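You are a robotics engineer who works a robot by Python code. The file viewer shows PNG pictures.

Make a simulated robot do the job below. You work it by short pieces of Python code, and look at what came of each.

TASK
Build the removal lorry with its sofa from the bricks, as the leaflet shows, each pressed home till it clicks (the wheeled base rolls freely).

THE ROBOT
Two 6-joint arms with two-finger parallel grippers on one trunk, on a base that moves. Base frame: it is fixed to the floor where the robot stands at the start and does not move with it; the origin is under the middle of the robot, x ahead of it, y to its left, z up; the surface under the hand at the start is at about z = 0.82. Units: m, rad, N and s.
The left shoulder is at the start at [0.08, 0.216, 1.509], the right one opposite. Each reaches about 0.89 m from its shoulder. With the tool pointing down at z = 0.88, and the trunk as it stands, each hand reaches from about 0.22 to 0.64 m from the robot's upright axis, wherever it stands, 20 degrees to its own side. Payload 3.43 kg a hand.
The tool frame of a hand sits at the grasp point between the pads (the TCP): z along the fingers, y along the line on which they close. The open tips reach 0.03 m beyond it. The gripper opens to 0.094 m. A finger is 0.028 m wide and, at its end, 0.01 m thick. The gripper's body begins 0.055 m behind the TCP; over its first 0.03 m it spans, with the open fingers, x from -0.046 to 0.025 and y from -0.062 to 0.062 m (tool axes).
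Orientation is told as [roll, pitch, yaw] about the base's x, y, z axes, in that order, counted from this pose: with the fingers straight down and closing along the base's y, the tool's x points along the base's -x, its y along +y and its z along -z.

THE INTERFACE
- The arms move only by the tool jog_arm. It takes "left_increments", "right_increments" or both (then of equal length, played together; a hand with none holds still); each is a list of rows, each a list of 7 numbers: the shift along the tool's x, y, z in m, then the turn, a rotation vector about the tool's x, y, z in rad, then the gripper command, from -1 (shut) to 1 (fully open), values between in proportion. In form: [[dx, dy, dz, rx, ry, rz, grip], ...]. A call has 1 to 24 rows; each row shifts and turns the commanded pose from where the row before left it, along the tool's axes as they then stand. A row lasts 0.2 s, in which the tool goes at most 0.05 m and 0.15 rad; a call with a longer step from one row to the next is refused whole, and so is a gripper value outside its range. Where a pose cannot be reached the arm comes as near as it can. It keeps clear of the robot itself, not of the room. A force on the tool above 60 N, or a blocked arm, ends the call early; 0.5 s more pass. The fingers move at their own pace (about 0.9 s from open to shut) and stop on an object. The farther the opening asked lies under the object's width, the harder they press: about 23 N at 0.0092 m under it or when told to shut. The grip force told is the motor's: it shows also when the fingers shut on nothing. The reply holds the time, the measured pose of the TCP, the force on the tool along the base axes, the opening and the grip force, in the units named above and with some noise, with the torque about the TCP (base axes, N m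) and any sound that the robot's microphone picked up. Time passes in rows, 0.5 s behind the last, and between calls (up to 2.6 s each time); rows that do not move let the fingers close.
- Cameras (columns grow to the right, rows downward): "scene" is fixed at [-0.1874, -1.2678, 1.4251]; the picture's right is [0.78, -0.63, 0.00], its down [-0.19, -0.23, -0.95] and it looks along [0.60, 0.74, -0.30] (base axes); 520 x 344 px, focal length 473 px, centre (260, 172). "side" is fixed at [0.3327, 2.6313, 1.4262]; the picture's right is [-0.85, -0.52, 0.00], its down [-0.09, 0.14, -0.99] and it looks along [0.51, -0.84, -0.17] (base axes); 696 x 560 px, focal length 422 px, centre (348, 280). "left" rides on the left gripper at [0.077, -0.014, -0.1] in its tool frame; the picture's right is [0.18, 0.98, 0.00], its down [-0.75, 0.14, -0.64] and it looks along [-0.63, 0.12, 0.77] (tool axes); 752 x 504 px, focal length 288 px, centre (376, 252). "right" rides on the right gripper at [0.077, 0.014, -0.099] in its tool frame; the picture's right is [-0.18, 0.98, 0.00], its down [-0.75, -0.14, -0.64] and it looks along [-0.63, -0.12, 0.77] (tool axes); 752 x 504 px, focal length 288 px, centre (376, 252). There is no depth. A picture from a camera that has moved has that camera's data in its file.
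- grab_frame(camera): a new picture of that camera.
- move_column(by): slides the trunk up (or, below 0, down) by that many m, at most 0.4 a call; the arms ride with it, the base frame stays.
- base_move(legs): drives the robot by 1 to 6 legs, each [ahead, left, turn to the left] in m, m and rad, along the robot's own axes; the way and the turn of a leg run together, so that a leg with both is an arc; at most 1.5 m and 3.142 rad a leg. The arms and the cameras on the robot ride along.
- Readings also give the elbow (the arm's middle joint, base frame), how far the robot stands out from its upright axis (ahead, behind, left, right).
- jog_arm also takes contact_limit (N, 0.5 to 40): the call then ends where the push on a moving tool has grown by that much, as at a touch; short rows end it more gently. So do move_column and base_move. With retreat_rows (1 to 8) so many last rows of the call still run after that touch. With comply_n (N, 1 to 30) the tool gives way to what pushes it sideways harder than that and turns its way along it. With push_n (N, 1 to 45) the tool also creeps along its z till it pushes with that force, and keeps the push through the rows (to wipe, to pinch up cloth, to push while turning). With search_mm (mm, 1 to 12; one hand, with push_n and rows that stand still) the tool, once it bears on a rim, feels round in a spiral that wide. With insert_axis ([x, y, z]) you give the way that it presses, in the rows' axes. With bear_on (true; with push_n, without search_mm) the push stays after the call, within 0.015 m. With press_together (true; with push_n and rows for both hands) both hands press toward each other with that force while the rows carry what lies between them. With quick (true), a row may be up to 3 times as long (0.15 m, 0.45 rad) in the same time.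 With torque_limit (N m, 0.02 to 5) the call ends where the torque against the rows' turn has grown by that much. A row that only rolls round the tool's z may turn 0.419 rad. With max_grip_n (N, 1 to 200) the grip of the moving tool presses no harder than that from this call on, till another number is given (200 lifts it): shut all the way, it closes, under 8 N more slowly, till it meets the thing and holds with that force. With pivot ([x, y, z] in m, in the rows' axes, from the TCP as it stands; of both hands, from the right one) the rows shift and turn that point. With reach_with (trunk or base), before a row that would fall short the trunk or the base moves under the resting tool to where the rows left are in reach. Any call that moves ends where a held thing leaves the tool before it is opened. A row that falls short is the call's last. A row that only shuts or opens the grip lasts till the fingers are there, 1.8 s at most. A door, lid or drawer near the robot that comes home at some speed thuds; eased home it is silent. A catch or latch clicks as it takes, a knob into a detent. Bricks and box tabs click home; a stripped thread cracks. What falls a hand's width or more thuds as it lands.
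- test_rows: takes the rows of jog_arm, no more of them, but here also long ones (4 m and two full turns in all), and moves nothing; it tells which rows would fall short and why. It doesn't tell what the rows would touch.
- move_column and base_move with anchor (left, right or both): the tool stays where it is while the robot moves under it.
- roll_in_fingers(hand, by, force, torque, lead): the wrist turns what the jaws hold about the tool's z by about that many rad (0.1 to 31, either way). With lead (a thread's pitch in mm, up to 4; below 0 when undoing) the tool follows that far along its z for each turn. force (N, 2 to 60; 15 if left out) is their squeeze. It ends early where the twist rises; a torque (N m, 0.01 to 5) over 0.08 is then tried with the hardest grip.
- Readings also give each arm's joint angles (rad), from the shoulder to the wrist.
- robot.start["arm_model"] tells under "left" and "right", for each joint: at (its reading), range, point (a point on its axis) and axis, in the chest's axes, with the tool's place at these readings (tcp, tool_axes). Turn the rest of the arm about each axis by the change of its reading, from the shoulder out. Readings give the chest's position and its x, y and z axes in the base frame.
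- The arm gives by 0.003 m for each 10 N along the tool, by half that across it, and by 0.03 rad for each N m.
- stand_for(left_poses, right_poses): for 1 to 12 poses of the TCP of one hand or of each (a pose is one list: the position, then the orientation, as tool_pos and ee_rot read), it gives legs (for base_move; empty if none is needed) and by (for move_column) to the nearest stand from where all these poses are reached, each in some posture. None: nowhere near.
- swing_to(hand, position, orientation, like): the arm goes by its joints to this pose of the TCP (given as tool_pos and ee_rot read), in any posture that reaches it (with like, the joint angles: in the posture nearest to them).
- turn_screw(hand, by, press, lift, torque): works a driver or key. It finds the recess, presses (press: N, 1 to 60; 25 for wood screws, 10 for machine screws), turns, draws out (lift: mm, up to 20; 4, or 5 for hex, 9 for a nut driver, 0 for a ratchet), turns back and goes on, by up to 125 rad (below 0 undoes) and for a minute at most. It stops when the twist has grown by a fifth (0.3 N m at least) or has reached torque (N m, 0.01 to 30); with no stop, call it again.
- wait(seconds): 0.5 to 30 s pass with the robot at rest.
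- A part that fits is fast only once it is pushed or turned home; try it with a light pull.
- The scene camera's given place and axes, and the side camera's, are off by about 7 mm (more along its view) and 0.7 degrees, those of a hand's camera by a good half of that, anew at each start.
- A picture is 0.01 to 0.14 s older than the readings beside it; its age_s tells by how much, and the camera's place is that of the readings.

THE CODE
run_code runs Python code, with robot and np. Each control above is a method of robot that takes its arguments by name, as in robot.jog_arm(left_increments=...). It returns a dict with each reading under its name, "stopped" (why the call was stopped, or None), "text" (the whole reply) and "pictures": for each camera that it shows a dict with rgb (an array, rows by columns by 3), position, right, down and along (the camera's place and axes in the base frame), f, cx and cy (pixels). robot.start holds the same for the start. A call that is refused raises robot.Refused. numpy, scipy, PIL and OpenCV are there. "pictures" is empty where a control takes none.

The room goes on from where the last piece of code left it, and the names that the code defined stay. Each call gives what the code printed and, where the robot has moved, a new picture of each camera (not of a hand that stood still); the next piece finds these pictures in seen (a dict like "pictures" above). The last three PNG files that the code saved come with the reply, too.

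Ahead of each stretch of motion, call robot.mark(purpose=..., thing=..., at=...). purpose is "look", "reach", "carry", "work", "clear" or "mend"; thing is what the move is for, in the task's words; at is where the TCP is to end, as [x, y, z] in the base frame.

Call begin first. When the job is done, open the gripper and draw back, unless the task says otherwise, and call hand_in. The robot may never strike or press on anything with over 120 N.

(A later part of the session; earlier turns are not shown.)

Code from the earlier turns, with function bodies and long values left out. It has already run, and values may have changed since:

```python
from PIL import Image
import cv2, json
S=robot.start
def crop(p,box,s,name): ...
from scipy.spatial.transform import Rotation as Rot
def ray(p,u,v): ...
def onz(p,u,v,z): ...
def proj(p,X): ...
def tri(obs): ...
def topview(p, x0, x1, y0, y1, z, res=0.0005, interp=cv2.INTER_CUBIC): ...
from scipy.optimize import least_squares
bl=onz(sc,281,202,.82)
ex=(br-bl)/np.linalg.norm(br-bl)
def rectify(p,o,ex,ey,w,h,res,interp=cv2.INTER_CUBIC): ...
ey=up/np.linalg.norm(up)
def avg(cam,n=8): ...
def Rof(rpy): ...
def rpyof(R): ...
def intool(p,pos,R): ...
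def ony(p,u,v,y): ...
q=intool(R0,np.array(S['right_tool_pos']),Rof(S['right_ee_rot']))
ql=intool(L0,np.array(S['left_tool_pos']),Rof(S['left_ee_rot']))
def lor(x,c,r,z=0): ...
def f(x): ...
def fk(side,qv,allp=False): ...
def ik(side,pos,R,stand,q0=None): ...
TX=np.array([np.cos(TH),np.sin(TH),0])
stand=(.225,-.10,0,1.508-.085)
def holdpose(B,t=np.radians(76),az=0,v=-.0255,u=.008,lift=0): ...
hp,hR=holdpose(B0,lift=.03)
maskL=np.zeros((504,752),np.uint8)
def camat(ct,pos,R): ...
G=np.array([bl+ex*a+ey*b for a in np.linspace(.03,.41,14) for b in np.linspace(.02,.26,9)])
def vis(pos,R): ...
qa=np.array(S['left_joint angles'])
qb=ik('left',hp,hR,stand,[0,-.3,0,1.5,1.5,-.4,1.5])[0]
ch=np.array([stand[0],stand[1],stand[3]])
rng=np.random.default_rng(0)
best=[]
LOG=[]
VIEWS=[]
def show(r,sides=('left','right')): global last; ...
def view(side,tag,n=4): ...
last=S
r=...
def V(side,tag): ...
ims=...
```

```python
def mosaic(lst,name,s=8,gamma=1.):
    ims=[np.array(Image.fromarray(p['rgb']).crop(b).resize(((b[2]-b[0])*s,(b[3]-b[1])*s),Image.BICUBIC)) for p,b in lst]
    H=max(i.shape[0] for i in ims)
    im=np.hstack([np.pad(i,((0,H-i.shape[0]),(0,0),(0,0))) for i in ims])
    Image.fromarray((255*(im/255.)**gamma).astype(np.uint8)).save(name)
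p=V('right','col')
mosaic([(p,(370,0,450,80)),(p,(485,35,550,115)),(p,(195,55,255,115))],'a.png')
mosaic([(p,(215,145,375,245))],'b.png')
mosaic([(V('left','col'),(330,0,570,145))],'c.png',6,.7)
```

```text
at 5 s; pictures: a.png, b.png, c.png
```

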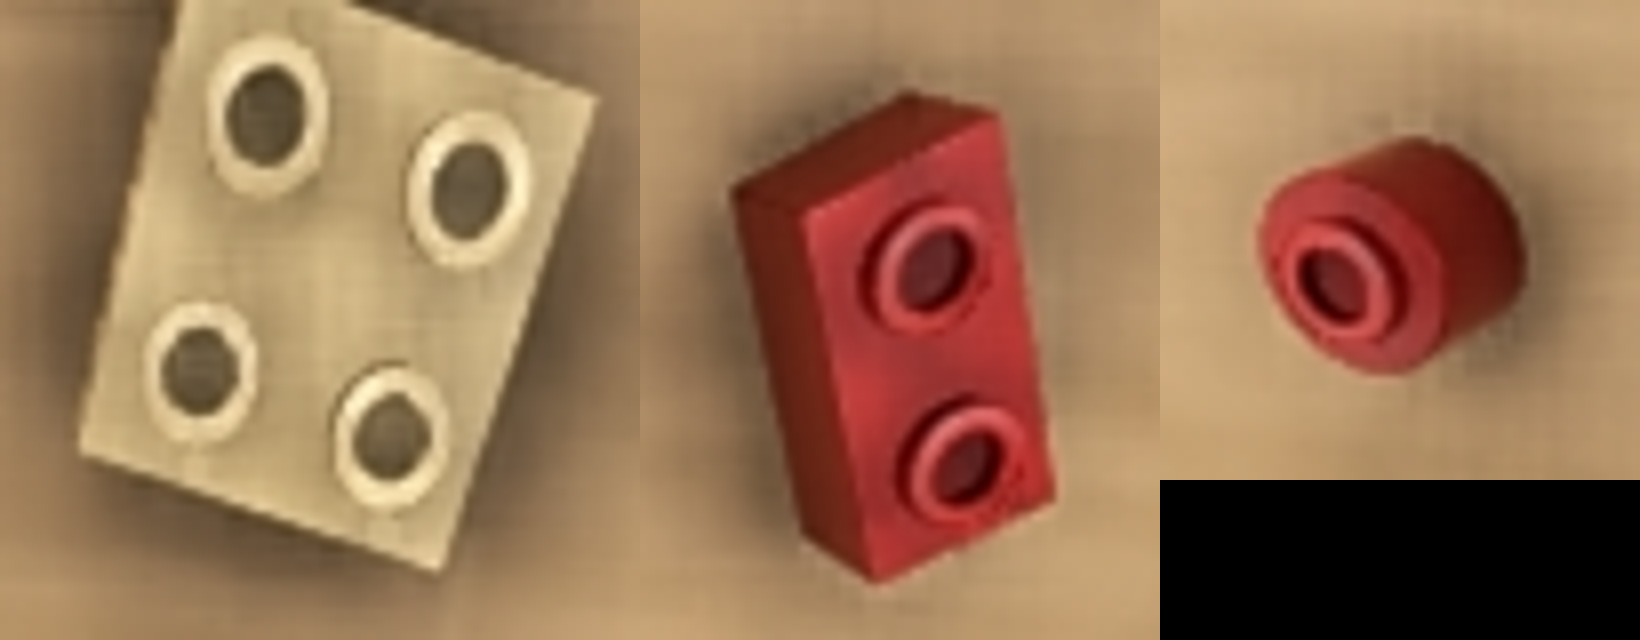

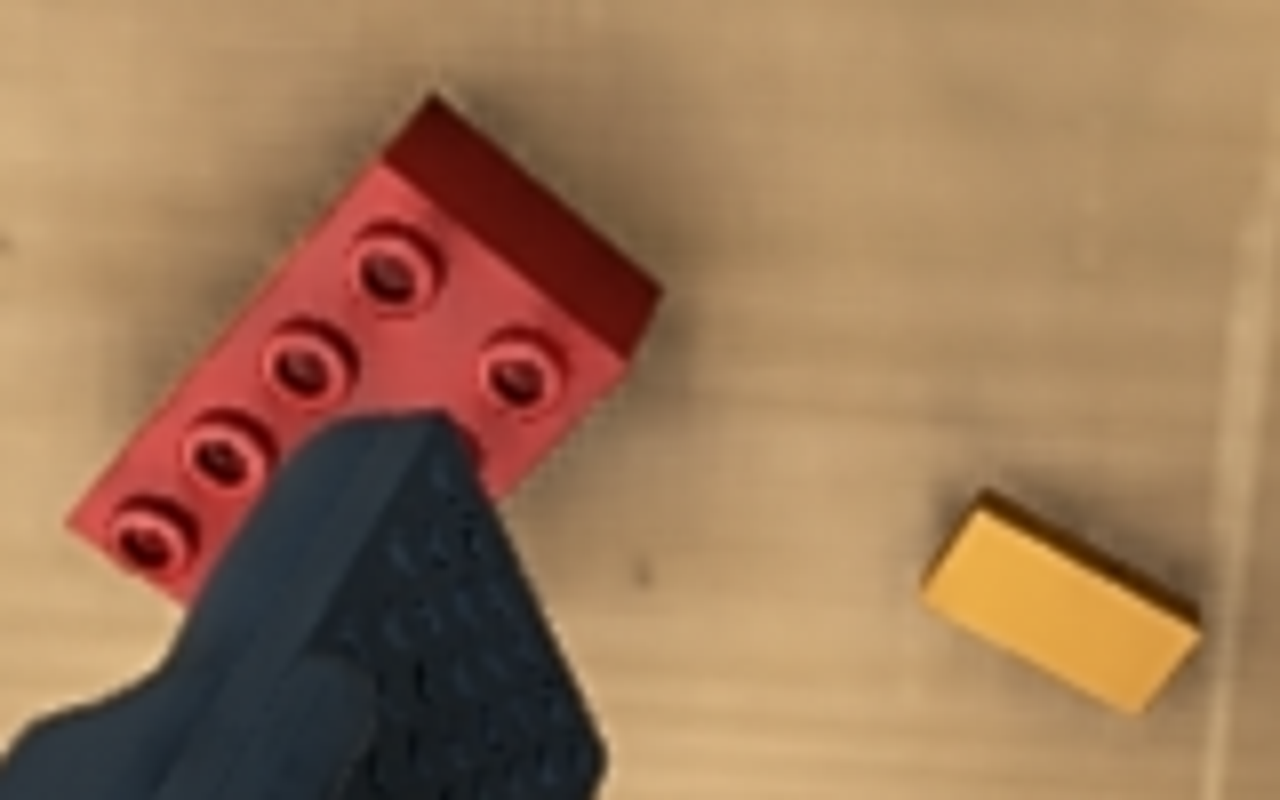

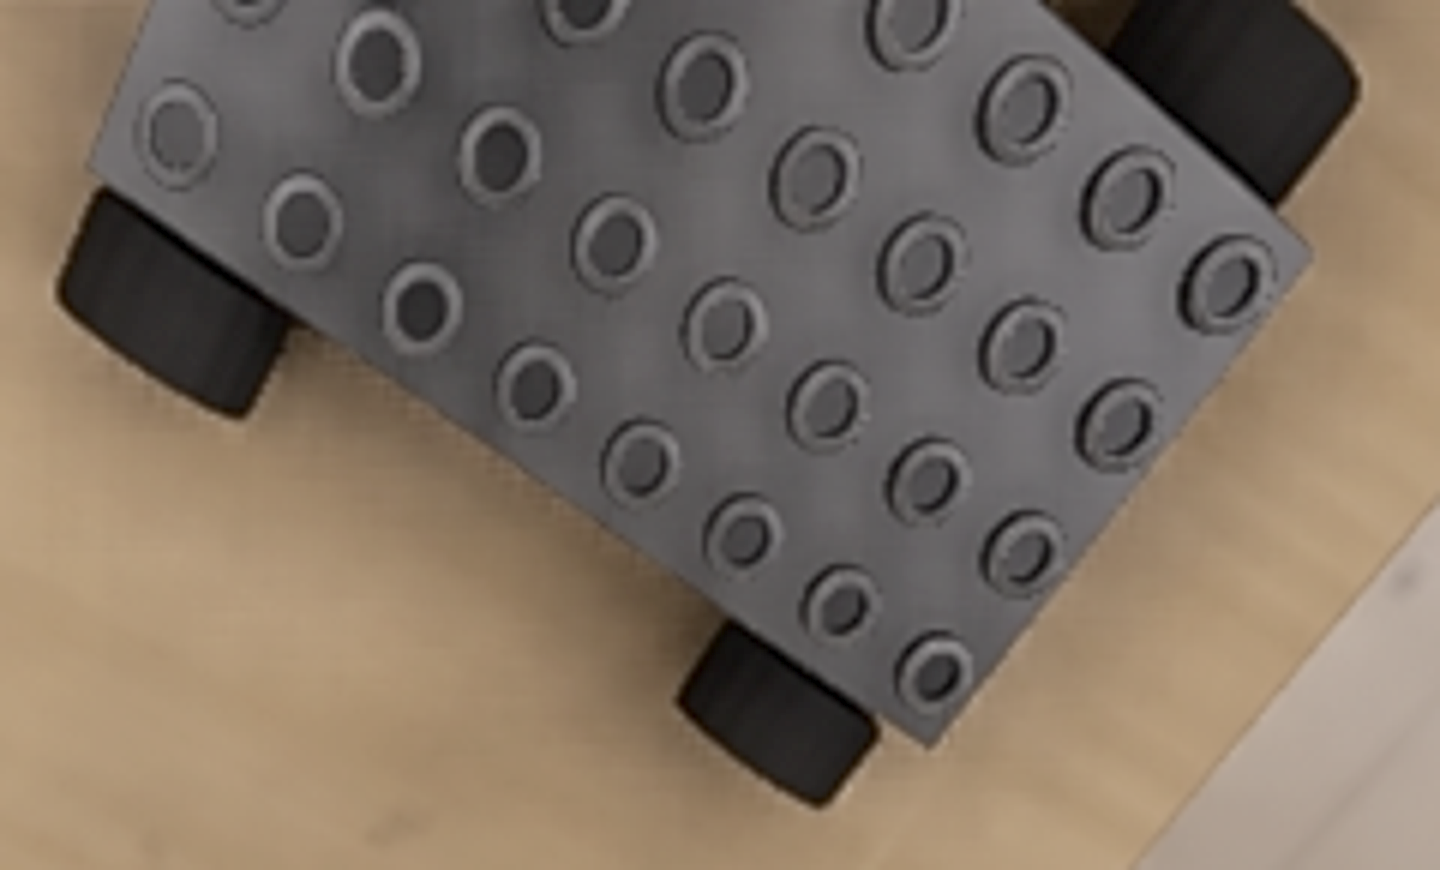

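```python
CMD={}
for s in('left','right'):
    CMD[s]=[(np.array(LOG[-1][s+'_tool_pos'])+np.array(LOG[-2][s+'_tool_pos'])-[0,0,.085])/2,Rof([0,0,-.001]),1.0]
def gcmd(w): return float(np.clip(w/.094*2-1,-1,1))
def torows(side,poses,grips):
    p,R,g=CMD[side];rows=[]
    for (p1,R1),g1 in zip(poses,grips):
        rows.append([*map(float,R.T@(p1-p)),*map(float,Rot.from_matrix(R.T@R1).as_rotvec()),float(g1)]);p,R=p1,R1
    return rows
def integ(side,rows):
    p,R,g=CMD[side]
    for r in rows: p=p+R@np.array(r[:3]);R=R@Rot.from_rotvec(r[3:6]).as_matrix();g=r[6]
    return [p,R,g]
def ease(n):
    t=np.linspace(0,1,401);v=np.minimum(1,np.minimum(t,1-t)/.25+.08);s=np.r_[0,np.cumsum(v[1:]+v[:-1])];s/=s[-1]
    return np.interp(np.arange(1,n+1)/n,t,s)
def curve(pts,rad=.04):
    pts=[np.array(p,float) for p in pts];out=[pts[0]]
    for i in range(1,len(pts)-1):
        a,b,c=pts[i-1:i+2];la,lc=np.linalg.norm(a-b),np.linalg.norm(c-b)
        A=b+(a-b)/la*min(rad,la*.5);C=b+(c-b)/lc*min(rad,lc*.5)
        out+=[(1-t)**2*A+2*t*(1-t)*b+t*t*C for t in np.linspace(0,1,12)]
    out=np.array(out+[pts[-1]]);d=np.r_[0,np.cumsum(np.linalg.norm(np.diff(out,axis=0),axis=1))]
    return out,d
def plan(side,pts,R1=None,g=None,n=None,step=.04,astep=.13,rad=.04,turn=(0,1),gspan=(0,.6)):
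    p0,R0_,g0=CMD[side];R1=R0_ if R1 is None else R1;g=g0 if g is None else g
    out,d=curve([p0]+list(pts),rad);L=max(d[-1],1e-9);rv=Rot.from_matrix(R0_.T@R1).as_rotvec()
    ss=np.linspace(0,1,600);fr=np.clip((ss-turn[0])/(turn[1]-turn[0]),0,1);fr=.5*fr+.5*fr*fr*(3-2*fr)
    cost=np.r_[0,np.cumsum(np.maximum(np.diff(ss)*L/step,np.diff(fr)*np.linalg.norm(rv)/astep))]
    if n is None: n=int(max(2,np.ceil(cost[-1]*1.28)))
    e=ease(n);s=np.interp(e*cost[-1],cost,ss);a=np.interp(s,ss,fr)
    poses=[(np.array([np.interp(si*L,d,out[:,k]) for k in range(3)]),R0_@Rot.from_rotvec(rv*ai).as_matrix()) for si,ai in zip(s,a)]
    grips=[g0 if si<gspan[0] else g for si in s]
    return torows(side,poses,grips)
def jog(left=None,right=None,**kw):
    n=max(len(left or []),len(right or []))
    pad=lambda rows:rows+[[0,0,0,0,0,0,rows[-1][6]]]*(n-len(rows))
    a={}
    if left:a['left_increments']=pad(left)
    if right:a['right_increments']=pad(right)
    r=robot.jog_arm(**a,**kw)
    for s,rows in(('left',left),('right',right)):
        if rows: CMD[s]=integ(s,rows)
    show(r)
    for s,rows in(('left',left),('right',right)):
        if rows: print('  ',s,'meas-cmd mm',((np.array(r[s+'_tool_pos'])-CMD[s][0])*1e3).round(1),'rot',Rot.from_matrix(Rof(r[s+'_ee_rot'])@CMD[s][1].T).as_rotvec().round(4))
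    return r
def test(left=None,right=None):
    n=max(len(left or []),len(right or []))
    pad=lambda rows:rows+[[0,0,0,0,0,0,rows[-1][6]]]*(n-len(rows))
    a={}
    if left:a['left_increments']=pad(left)
    if right:a['right_increments']=pad(right)
    print(robot.test_rows(**a)['text'])
ch=np.array([.2236,-.0997,1.4233]);stand=(*ch[:2],-.001,ch[2])
def jpath(side,q1,n):
    q0=ik(side,CMD[side][0],CMD[side][1],stand,last[side+'_joint angles'])[0];Rc=Rot.from_euler('z',stand[2]).as_matrix()
    out=[]
    for s in ease(n):
        p,R=fk(side,q0+(q1-q0)*s);U,_,Vt=np.linalg.svd(R);out.append((Rc@p+ch,Rc@U@Vt))
    return out
qv=qa+(qb-qa)*np.array([.25,.62,0,1,.92,.93,.7])
pv,Rv=fk('left',qv);print(pv+ch,Rv[:,2],Rv[:,0],vis(pv+ch,Rv))
ps=jpath('left',qv,24);rl=torows('left',ps,[1]*24)
print(np.array([p for p,R in ps])[::3],max(np.linalg.norm(r[3:6]) for r in rl))
pd=V('right','drive');c=(onz(pd,577/2,290/2,.843)+onz(pd,550/2,369/2,.843))/2;d=onz(pd,550/2,369/2,.843)-onz(pd,602/2,313/2,.843);print(c,np.degrees(np.arctan2(d[1],d[0]))+90)
rr=plan('right',[[c[0],c[1],.90]],Rof([0,0,np.arctan2(d[1],d[0])+np.pi/2]),g=gcmd(.082),n=14)
test(rl,rr)
```

```text
[ 0.7663 -0.0883  1.0326] [ 0.7294 -0.6838 -0.0195] [-0.37   -0.4183  0.8295] (np.float64(0.8888888888888888), np.float64(0.8339965364581439))
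[[ 0.7721 -0.0383  0.9974]
 [ 0.7721 -0.0575  0.9833]
 [ 0.7687 -0.0938  0.9691]
 [ 0.7635 -0.126   0.971 ]
 [ 0.7601 -0.1441  0.9865]
 [ 0.7604 -0.143   1.0078]
 [ 0.7637 -0.1212  1.026 ]
 [ 0.7659 -0.0962  1.0321]] 0.13674324235822427
[ 0.7109 -0.6625  0.843 ] 32.23953534854998
every row is in reach
at 5 s; pictures: scene, side
```

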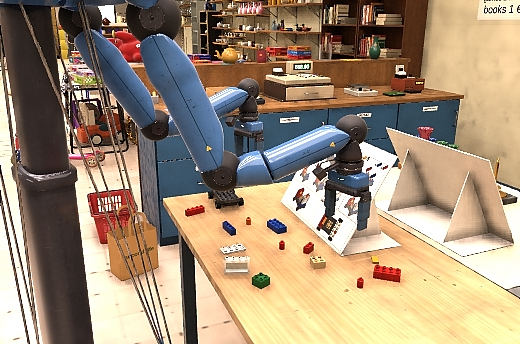

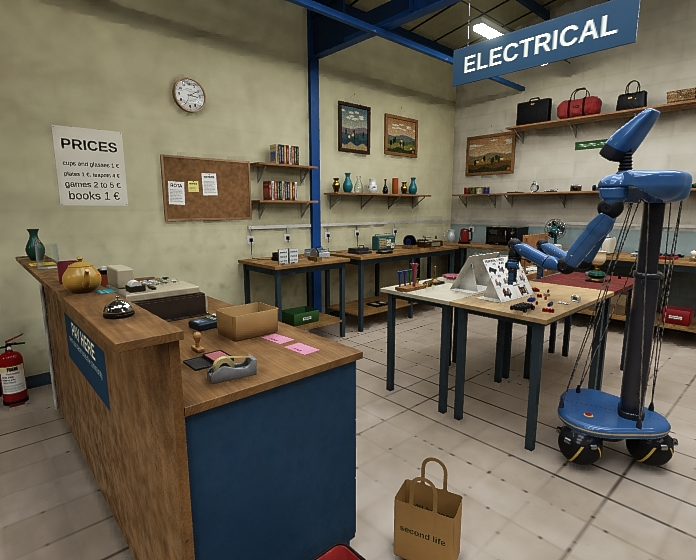

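```python
via=np.array([.745,-.045,.995]);print(vis(via,Rv))
U,_,Vt=np.linalg.svd(Rv);Rv=U@Vt
rl=plan('left',[via],Rv,n=24);print(max(np.linalg.norm(r[3:6]) for r in rl))
qq=np.array(last['left_joint angles']);ok=True
for i in range(1,25):
    p,R,_=integ('left',rl[:i]);qq,e=ik('left',p,R,stand,qq);ok&=e<1e-4
    if i%3==0:print(qq.round(2),round(e,4))
t=robot.test_rows(left_increments=rl)['text'];print(t)
if ok and 'every row' in t:
    robot.mark(purpose='reach',thing='wheeled base (left hand) and red 2x4 brick (right hand)',at=[c[0],c[1],.90])
    r=jog(rl,rr)
    pl=view('left','via',6);pr=view('right','pre_red24')
    Image.fromarray(rectify(pl,bl,ex,ey,(-.01,.45),(-.01,.32),.0003)).save('a.png')
    Image.fromarray(rectify(pr,bl,ex,ey,(-.01,.45),(-.01,.32),.0004)).save('b.png')
```

```text
(np.float64(0.8253968253968254), np.float64(0.8190398573160697))
0.11733681214904525
[-0.28  0.42  0.    1.57  0.1  -1.97  0.39] 0.0
[-0.19  0.36  0.    1.63  0.32 -1.89  0.57] 0.0
[-0.1   0.27  0.    1.68  0.57 -1.75  0.75] 0.0
[-0.02  0.17  0.    1.71  0.8  -1.55  0.88] 0.0
[ 0.02  0.06  0.    1.71  1.01 -1.31  0.96] 0.0
[ 0.02 -0.05  0.    1.7   1.24 -1.04  0.99] 0.0
[-0.03 -0.13  0.    1.67  1.49 -0.79  0.94] 0.0
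[-0.07 -0.16  0.    1.66  1.63 -0.68  0.88] 0.0
every row is in reach
t 9.6 stopped: None chest [0.2239, -0.0997, 1.4227]
  left [0.7457, -0.045, 0.995] [-1.527, 0.982, 0.852] F [-0.1, 0.1, -0.2] T [0.02, 0.0, 0.03] w 0.0939 0.1
  right [0.7119, -0.6622, 0.9008] [0.001, 0.004, 0.566] F [-0.3, 0.1, 0.6] T [0.02, -0.01, 0.02] w 0.0819 0.1
   left joints allow a turn about the tool's z of : [3.84, -2.094]
   right joints allow a turn about the tool's z of : [4.189, -1.745]
   left meas-cmd mm [0.7 0.  0. ] rot [ 0.0005  0.0062 -0.0021]
   right meas-cmd mm [1.  0.3 0.8] rot [-0.0013  0.0039  0.0033]
at 10 s; pictures: scene, right, left, side, a.png, b.png
```

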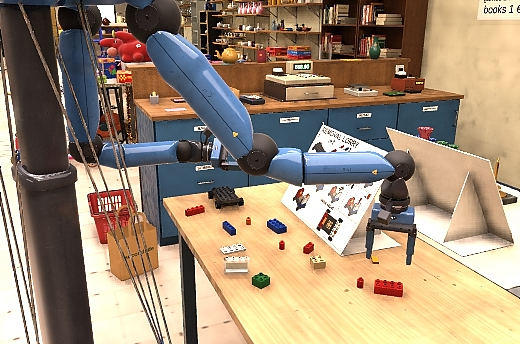

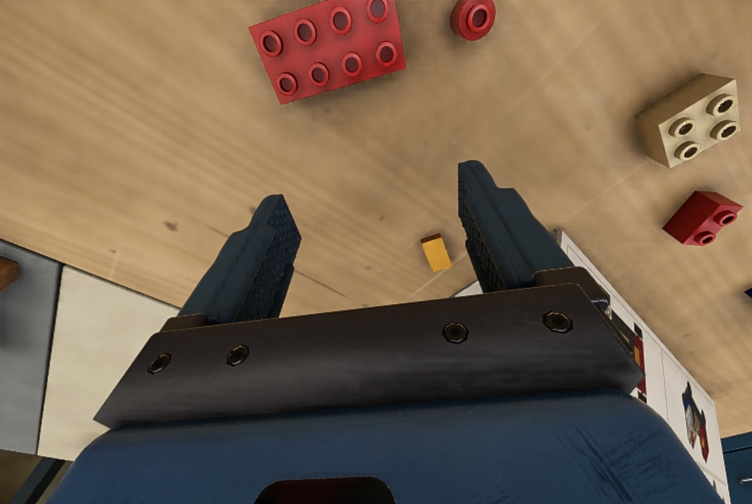

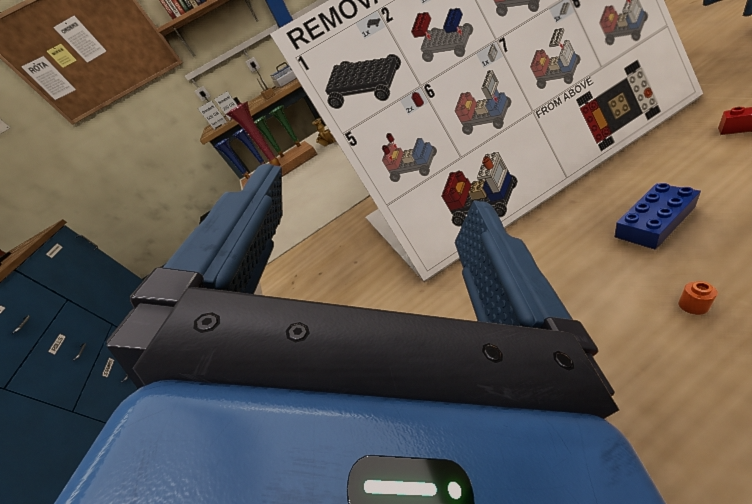

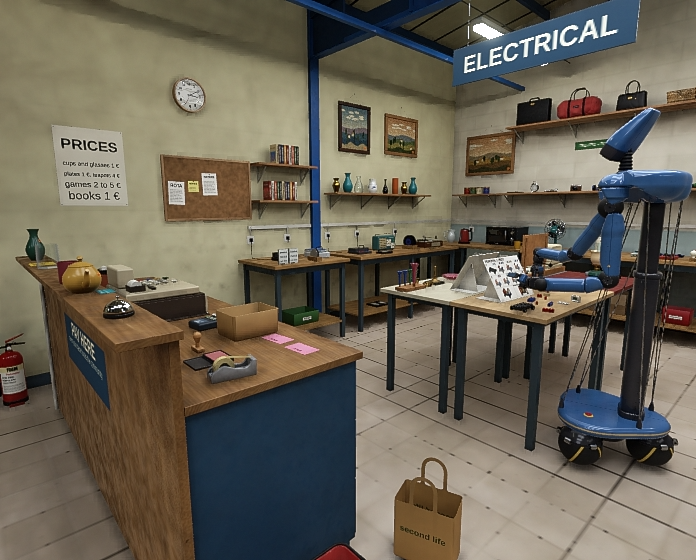

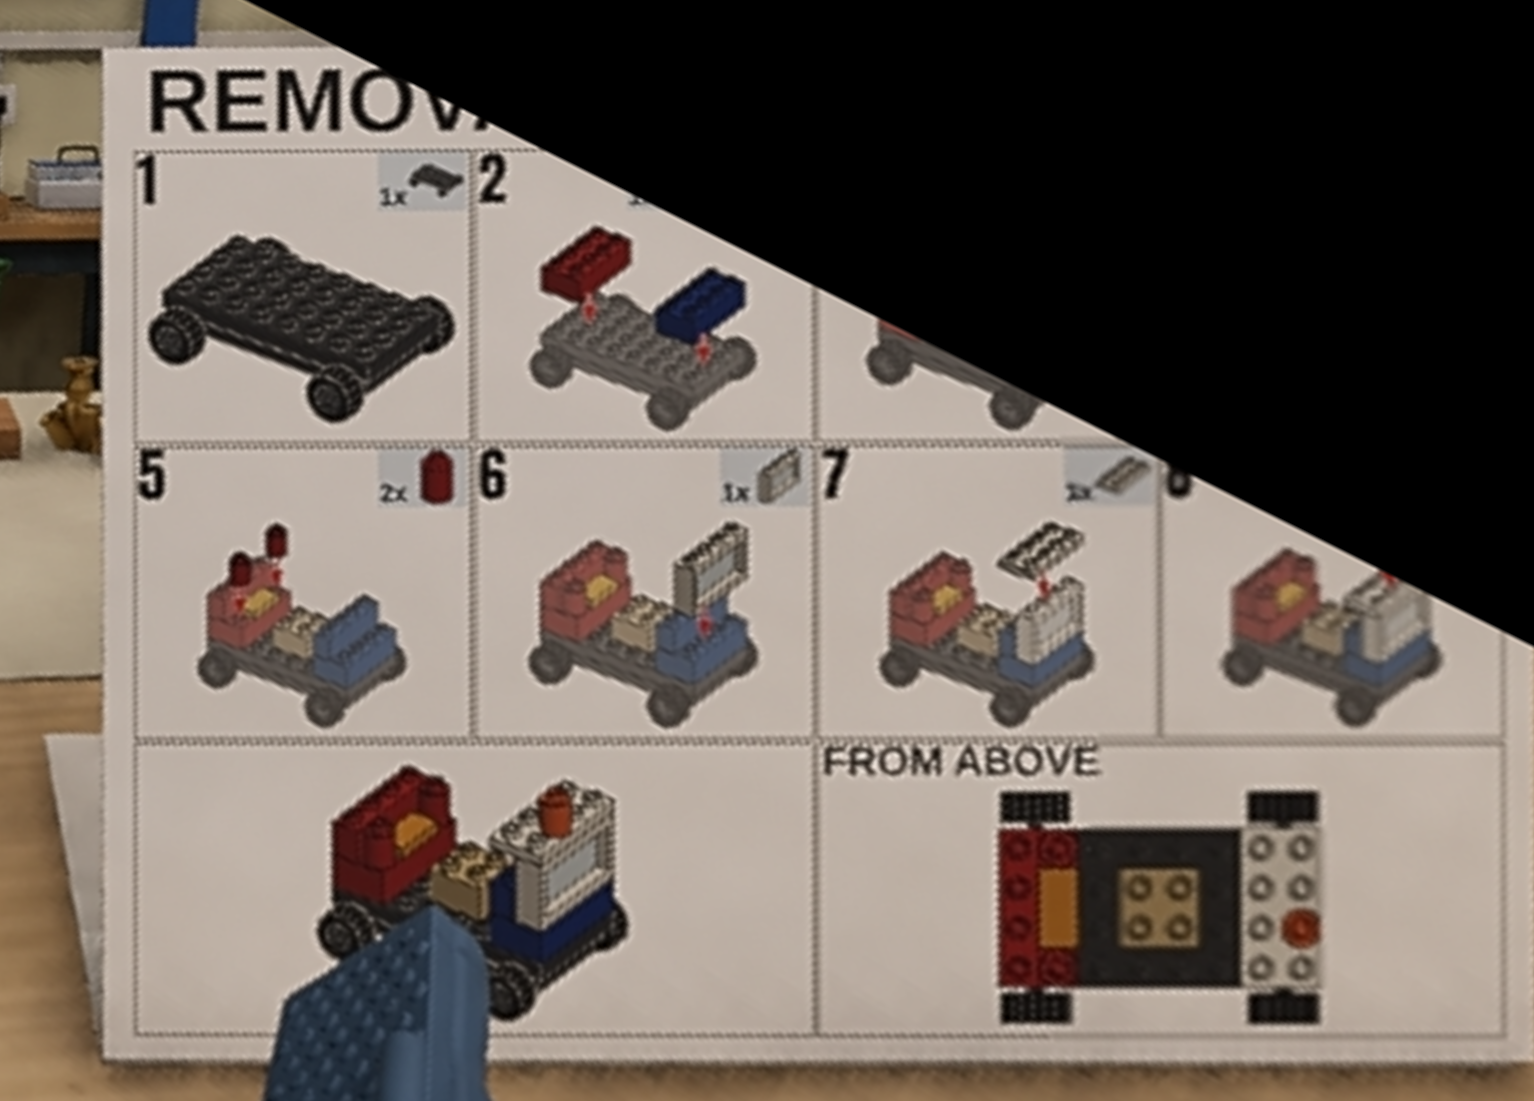

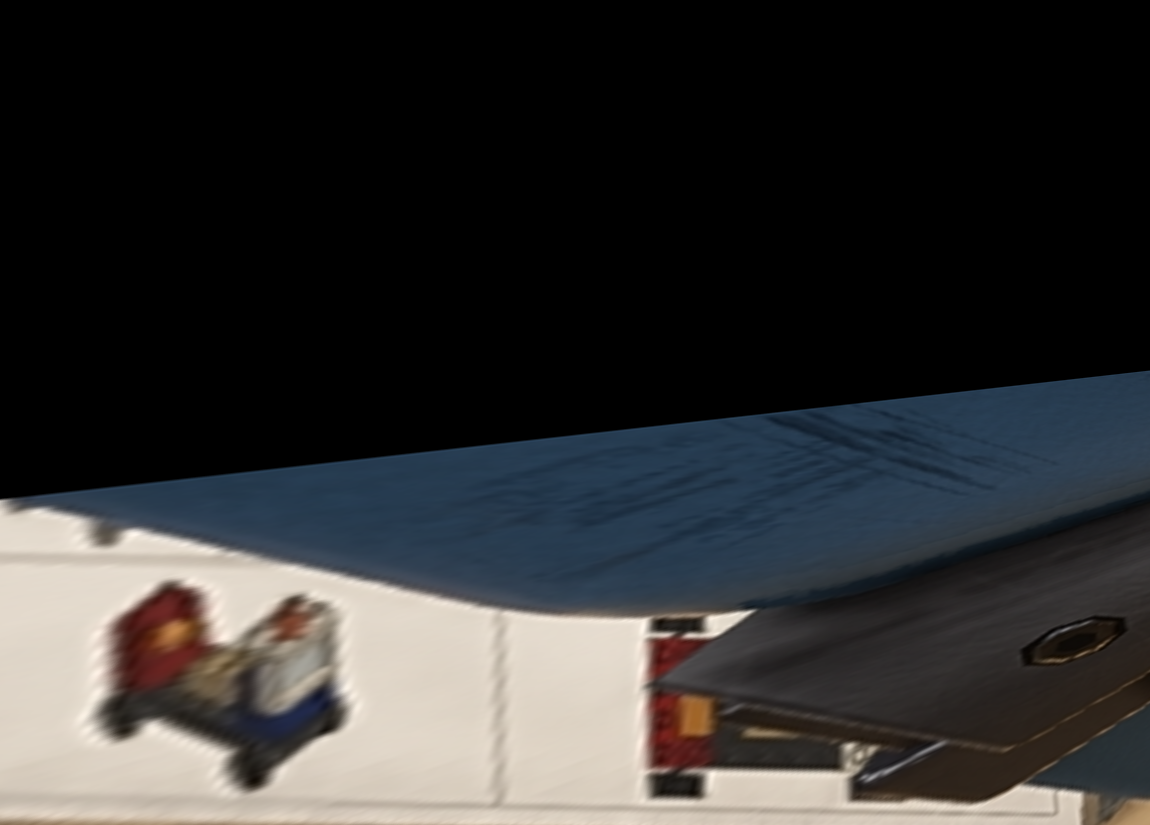

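```python
from scipy.ndimage import map_coordinates
SH=dict(H=.0192,hs=.0040,rh=.0030,rs=.0046,gap=.0002,hp=.0064,hw=.0384,deck=.030,rr=.0078)
TYPE=dict(red24=(4,2,'H'),blue24=(4,2,'H'),tan=(2,2,'H'),green=(2,2,'H'),red12=(2,1,'H'),yellow=(2,1,'hp'),blue14=(4,1,'H'),red14=(4,1,'H'),rr1=(1,1,'H'),rr2=(1,1,'H'),orange=(1,1,'H'),win=(4,1,'hw'),plate=(4,2,'hp'),base=(4,8,'deck'))
SK=list(SH)
def lin(**k):
    v=np.zeros(len(SK)+1)
    for a,b in k.items(): v[-1 if a=='c' else SK.index(a)]+=b
    return v
def shv(): return np.r_[[SH[k] for k in SK],1.]
def studs(n):
    a,b,_=TYPE[n]
    return [] if n=='yellow' else [((i-(a-1)/2)*.016,(j-(b-1)/2)*.016) for i in range(a) for j in range(b)]
def feats(n,camloc):
    # points linear in the shape parameters, tangents, outward dirs, polarity, kind
    a,b,hk=TYPE[n];h=lin(**{hk:1});F=[]
    if a==1 and b==1:
        for t in np.arange(0,2*np.pi,np.pi/14):
            c,s=np.cos(t),np.sin(t)
            for z,kd in((h,0),(0*h,3)): F.append(([lin(rr=c),lin(rr=s),z],[-s,c,0],[c,s,0],0,kd))
        d=np.hypot(*camloc[:2])
        if d>.012:
            for sg in(1,-1):
                t=np.arctan2(camloc[1],camloc[0])+sg*np.arccos(SH['rr']/d);c,s=np.cos(t),np.sin(t)
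                for k in np.linspace(.15,.85,7):F.append(([lin(rr=c),lin(rr=s),h*k],[0,0,1],[c,s,0],0,0))
    else:
        X=lin(c=a*.008,gap=-1);Y=lin(c=b*.008,gap=-1)
        for sg in(1,-1):
            for z,kd in(((h,0),) if n=='base' else((h,0),(0*h,3))):
                for x in np.linspace(-a*.008+.002,a*.008-.002,a*8):F.append(([lin(c=x),Y*sg,z],[1,0,0],[0,sg,0],0,kd))
                for y in np.linspace(-b*.008+.002,b*.008-.002,b*8):F.append(([X*sg,lin(c=y),z],[0,1,0],[sg,0,0],0,kd))
            if n!='base':
                for s2 in(1,-1):
                    for k in np.linspace(.2,.8,{'H':7,'hp':2,'hw':14}[hk]):F.append(([X*sg,Y*s2,h*k],[0,0,1],[sg,s2,0],0,0))
    for x,y in studs(n):
        for t in np.arange(0,2*np.pi,np.pi/6):
            c,s=np.cos(t),np.sin(t)
            F.append(([lin(c=x,rh=c),lin(c=y,rh=s),h+lin(hs=1)],[-s,c,0],[c,s,0],1,1))
    return [np.array([f[i] for f in F],float) for i in range(5)]
def prims(n):
    a,b,hk=TYPE[n];h=SH[hk];out=[]
    if a==1 and b==1: out.append(('c',0,0,SH['rr'],0,h))
    else: out.append(('b',np.array([-a*.008+SH['gap'],-b*.008+SH['gap'],.015 if n=='base' else 0]),np.array([a*.008-SH['gap'],b*.008-SH['gap'],h])))
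    out+=[('c',x,y,.0047,h,h+SH['hs']) for x,y in studs(n)]
    return out
def hit(pr,X,C,m):
    D=C-X
    with np.errstate(all='ignore'):
        if pr[0]=='b':
            t0=(pr[1]-m-X)/D;t1=(pr[2]+m-X)/D;lo=np.minimum(t0,t1).max(1);hi=np.maximum(t0,t1).min(1)
        else:
            _,x,y,r_,z0,z1=pr;P_=X[:,:2]-[x,y];A=(D[:,:2]**2).sum(1);B=(P_*D[:,:2]).sum(1);disc=B*B-A*((P_**2).sum(1)-(r_+m)**2);sq=np.sqrt(disc)
            ta=(z0-m-X[:,2])/D[:,2];tb=(z1+m-X[:,2])/D[:,2]
            lo=np.maximum((-B-sq)/A,np.minimum(ta,tb));hi=np.minimum((-B+sq)/A,np.maximum(ta,tb))
        return (hi>np.maximum(lo,0))&(lo<1)
def handprims(w,own=True):
    o=[('b',np.array([-.025,-.064,-.1]),np.array([.025,.064,-.055]))]
    for sg in(1,-1):
        for xw,th,z0,z1 in((.014,.0105,0,.03),(.018,.017,-.055,.011),(.02,.022,-.055,-.043)):
            ys=sorted([sg*w/2,sg*(w/2+th)]);o.append(('b',np.array([-xw,ys[0],z0]),np.array([xw,ys[1],z1])))
    if not own:o+=[('b',np.array([.06,-.03,-.135]),np.array([.11,.03,-.088])),('c',0,0,.045,-.25,-.1)]
    return o
HE0={'right':(np.array([.077,.014,-.099]),np.c_[q['right'],q['down'],q['along']]),'left':(np.array([.077,-.014,-.1]),np.c_[ql['right'],ql['down'],ql['along']])}
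for s in HE0:
    cs=[intool(p,p['tp'],p['tR']) for p in VIEWS if p['side']==s];print(s,np.array([c_['position'] for c_ in cs]))
    M=np.mean([np.c_[c_['right'],c_['down'],c_['along']] for c_ in cs],0);U,_,Vt=np.linalg.svd(M)
    HE0[s]=(np.mean([c_['position'] for c_ in cs],0),U@Vt)
    print(np.array([Rot.from_matrix(np.c_[c_['right'],c_['down'],c_['along']]@HE0[s][1].T).as_rotvec() for c_ in cs]))
HE={s:np.zeros(8) for s in HE0}
def rv(v): return Rot.from_rotvec(v).as_matrix()
def projT(side,Xt,he=None):
    he=HE[side] if he is None else he
    c_=(Xt-(HE0[side][0]+he[:3]))@(rv(he[3:6])@HE0[side][1]);xy=c_[:,:2]/c_[:,2:]
    return np.array([376,252])+288.5*(1+he[6])*xy*(1+he[7]*(xy**2).sum(1,keepdims=True))
FC={'right':[((120+390/2.6,130+172/2.6),(1,-1,.094)),((120+443/2.6,130+286/2.6),(-1,-1,.094)),((120+914/2.6,130+80/2.6),(1,1,.094)),((120+913/2.6,130+218/2.6),(-1,1,.094))],
 'left':[((250+254/8,140+212/8),(1,-1,.094)),((250+262/8,140+610/8),(-1,-1,.094)),((471,202),(1,1,.094)),((455,243),(-1,1,.094))]}
for s in FC:
    X=np.array([[a*.014,b*w/2,.03] for _,(a,b,w) in FC[s]]);uv=np.array([u for u,_ in FC[s]])
    r=least_squares(lambda x:np.r_[(projT(s,X,np.r_[x,0,0])-uv).ravel()/1,x[:3]/.003,x[3:]/.006],np.zeros(6));HE[s][:6]=r.x;print(s,r.x,r.fun)
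mosaic([(V('right','drive'),(235,185,305,275)),(V('right','start'),(455,145,545,235))],'a.png',10,.6)
mosaic([(V('left','col'),(230,155,300,245)),(V('left','col'),(445,190,535,280))],'b.png',10,.6)
```

```text
right [[ 0.0763  0.0131 -0.0992]
 [ 0.0787  0.0138 -0.1005]
 [ 0.0774  0.0157 -0.099 ]
 [ 0.0787  0.0131 -0.0981]]
[[ 0.0003 -0.0006 -0.0006]
 [ 0.0004  0.0004  0.    ]
 [-0.      0.001  -0.0006]
 [-0.0007 -0.0007  0.0012]]
left [[ 0.0781 -0.0143 -0.0997]
 [ 0.077  -0.0152 -0.0977]
 [ 0.0775 -0.0142 -0.0985]
 [ 0.0765 -0.0134 -0.0985]]
[[-0.0008 -0.0019 -0.0003]
 [ 0.0016 -0.0009 -0.0003]
 [-0.0001  0.0003  0.0003]
 [-0.0007  0.0024  0.0004]]
right [-0.0062  0.0011  0.0066 -0.0003 -0.0017 -0.002 ] [ 0.0199 -0.7709  1.2113  1.      0.0685 -0.1896 -1.1031  0.1107 -2.0754  0.3554  2.2077 -0.0426 -0.2897 -0.328 ]
left [-0.      0.0003  0.0007  0.0032 -0.0001 -0.0037] [ 0.1205  0.4631  0.1823  0.6428  1.6147 -1.4972 -2.1372  0.4065 -0.0161  0.0901  0.2184  0.5311 -0.0223 -0.6189]
at 10 s; pictures: a.png, b.png
```

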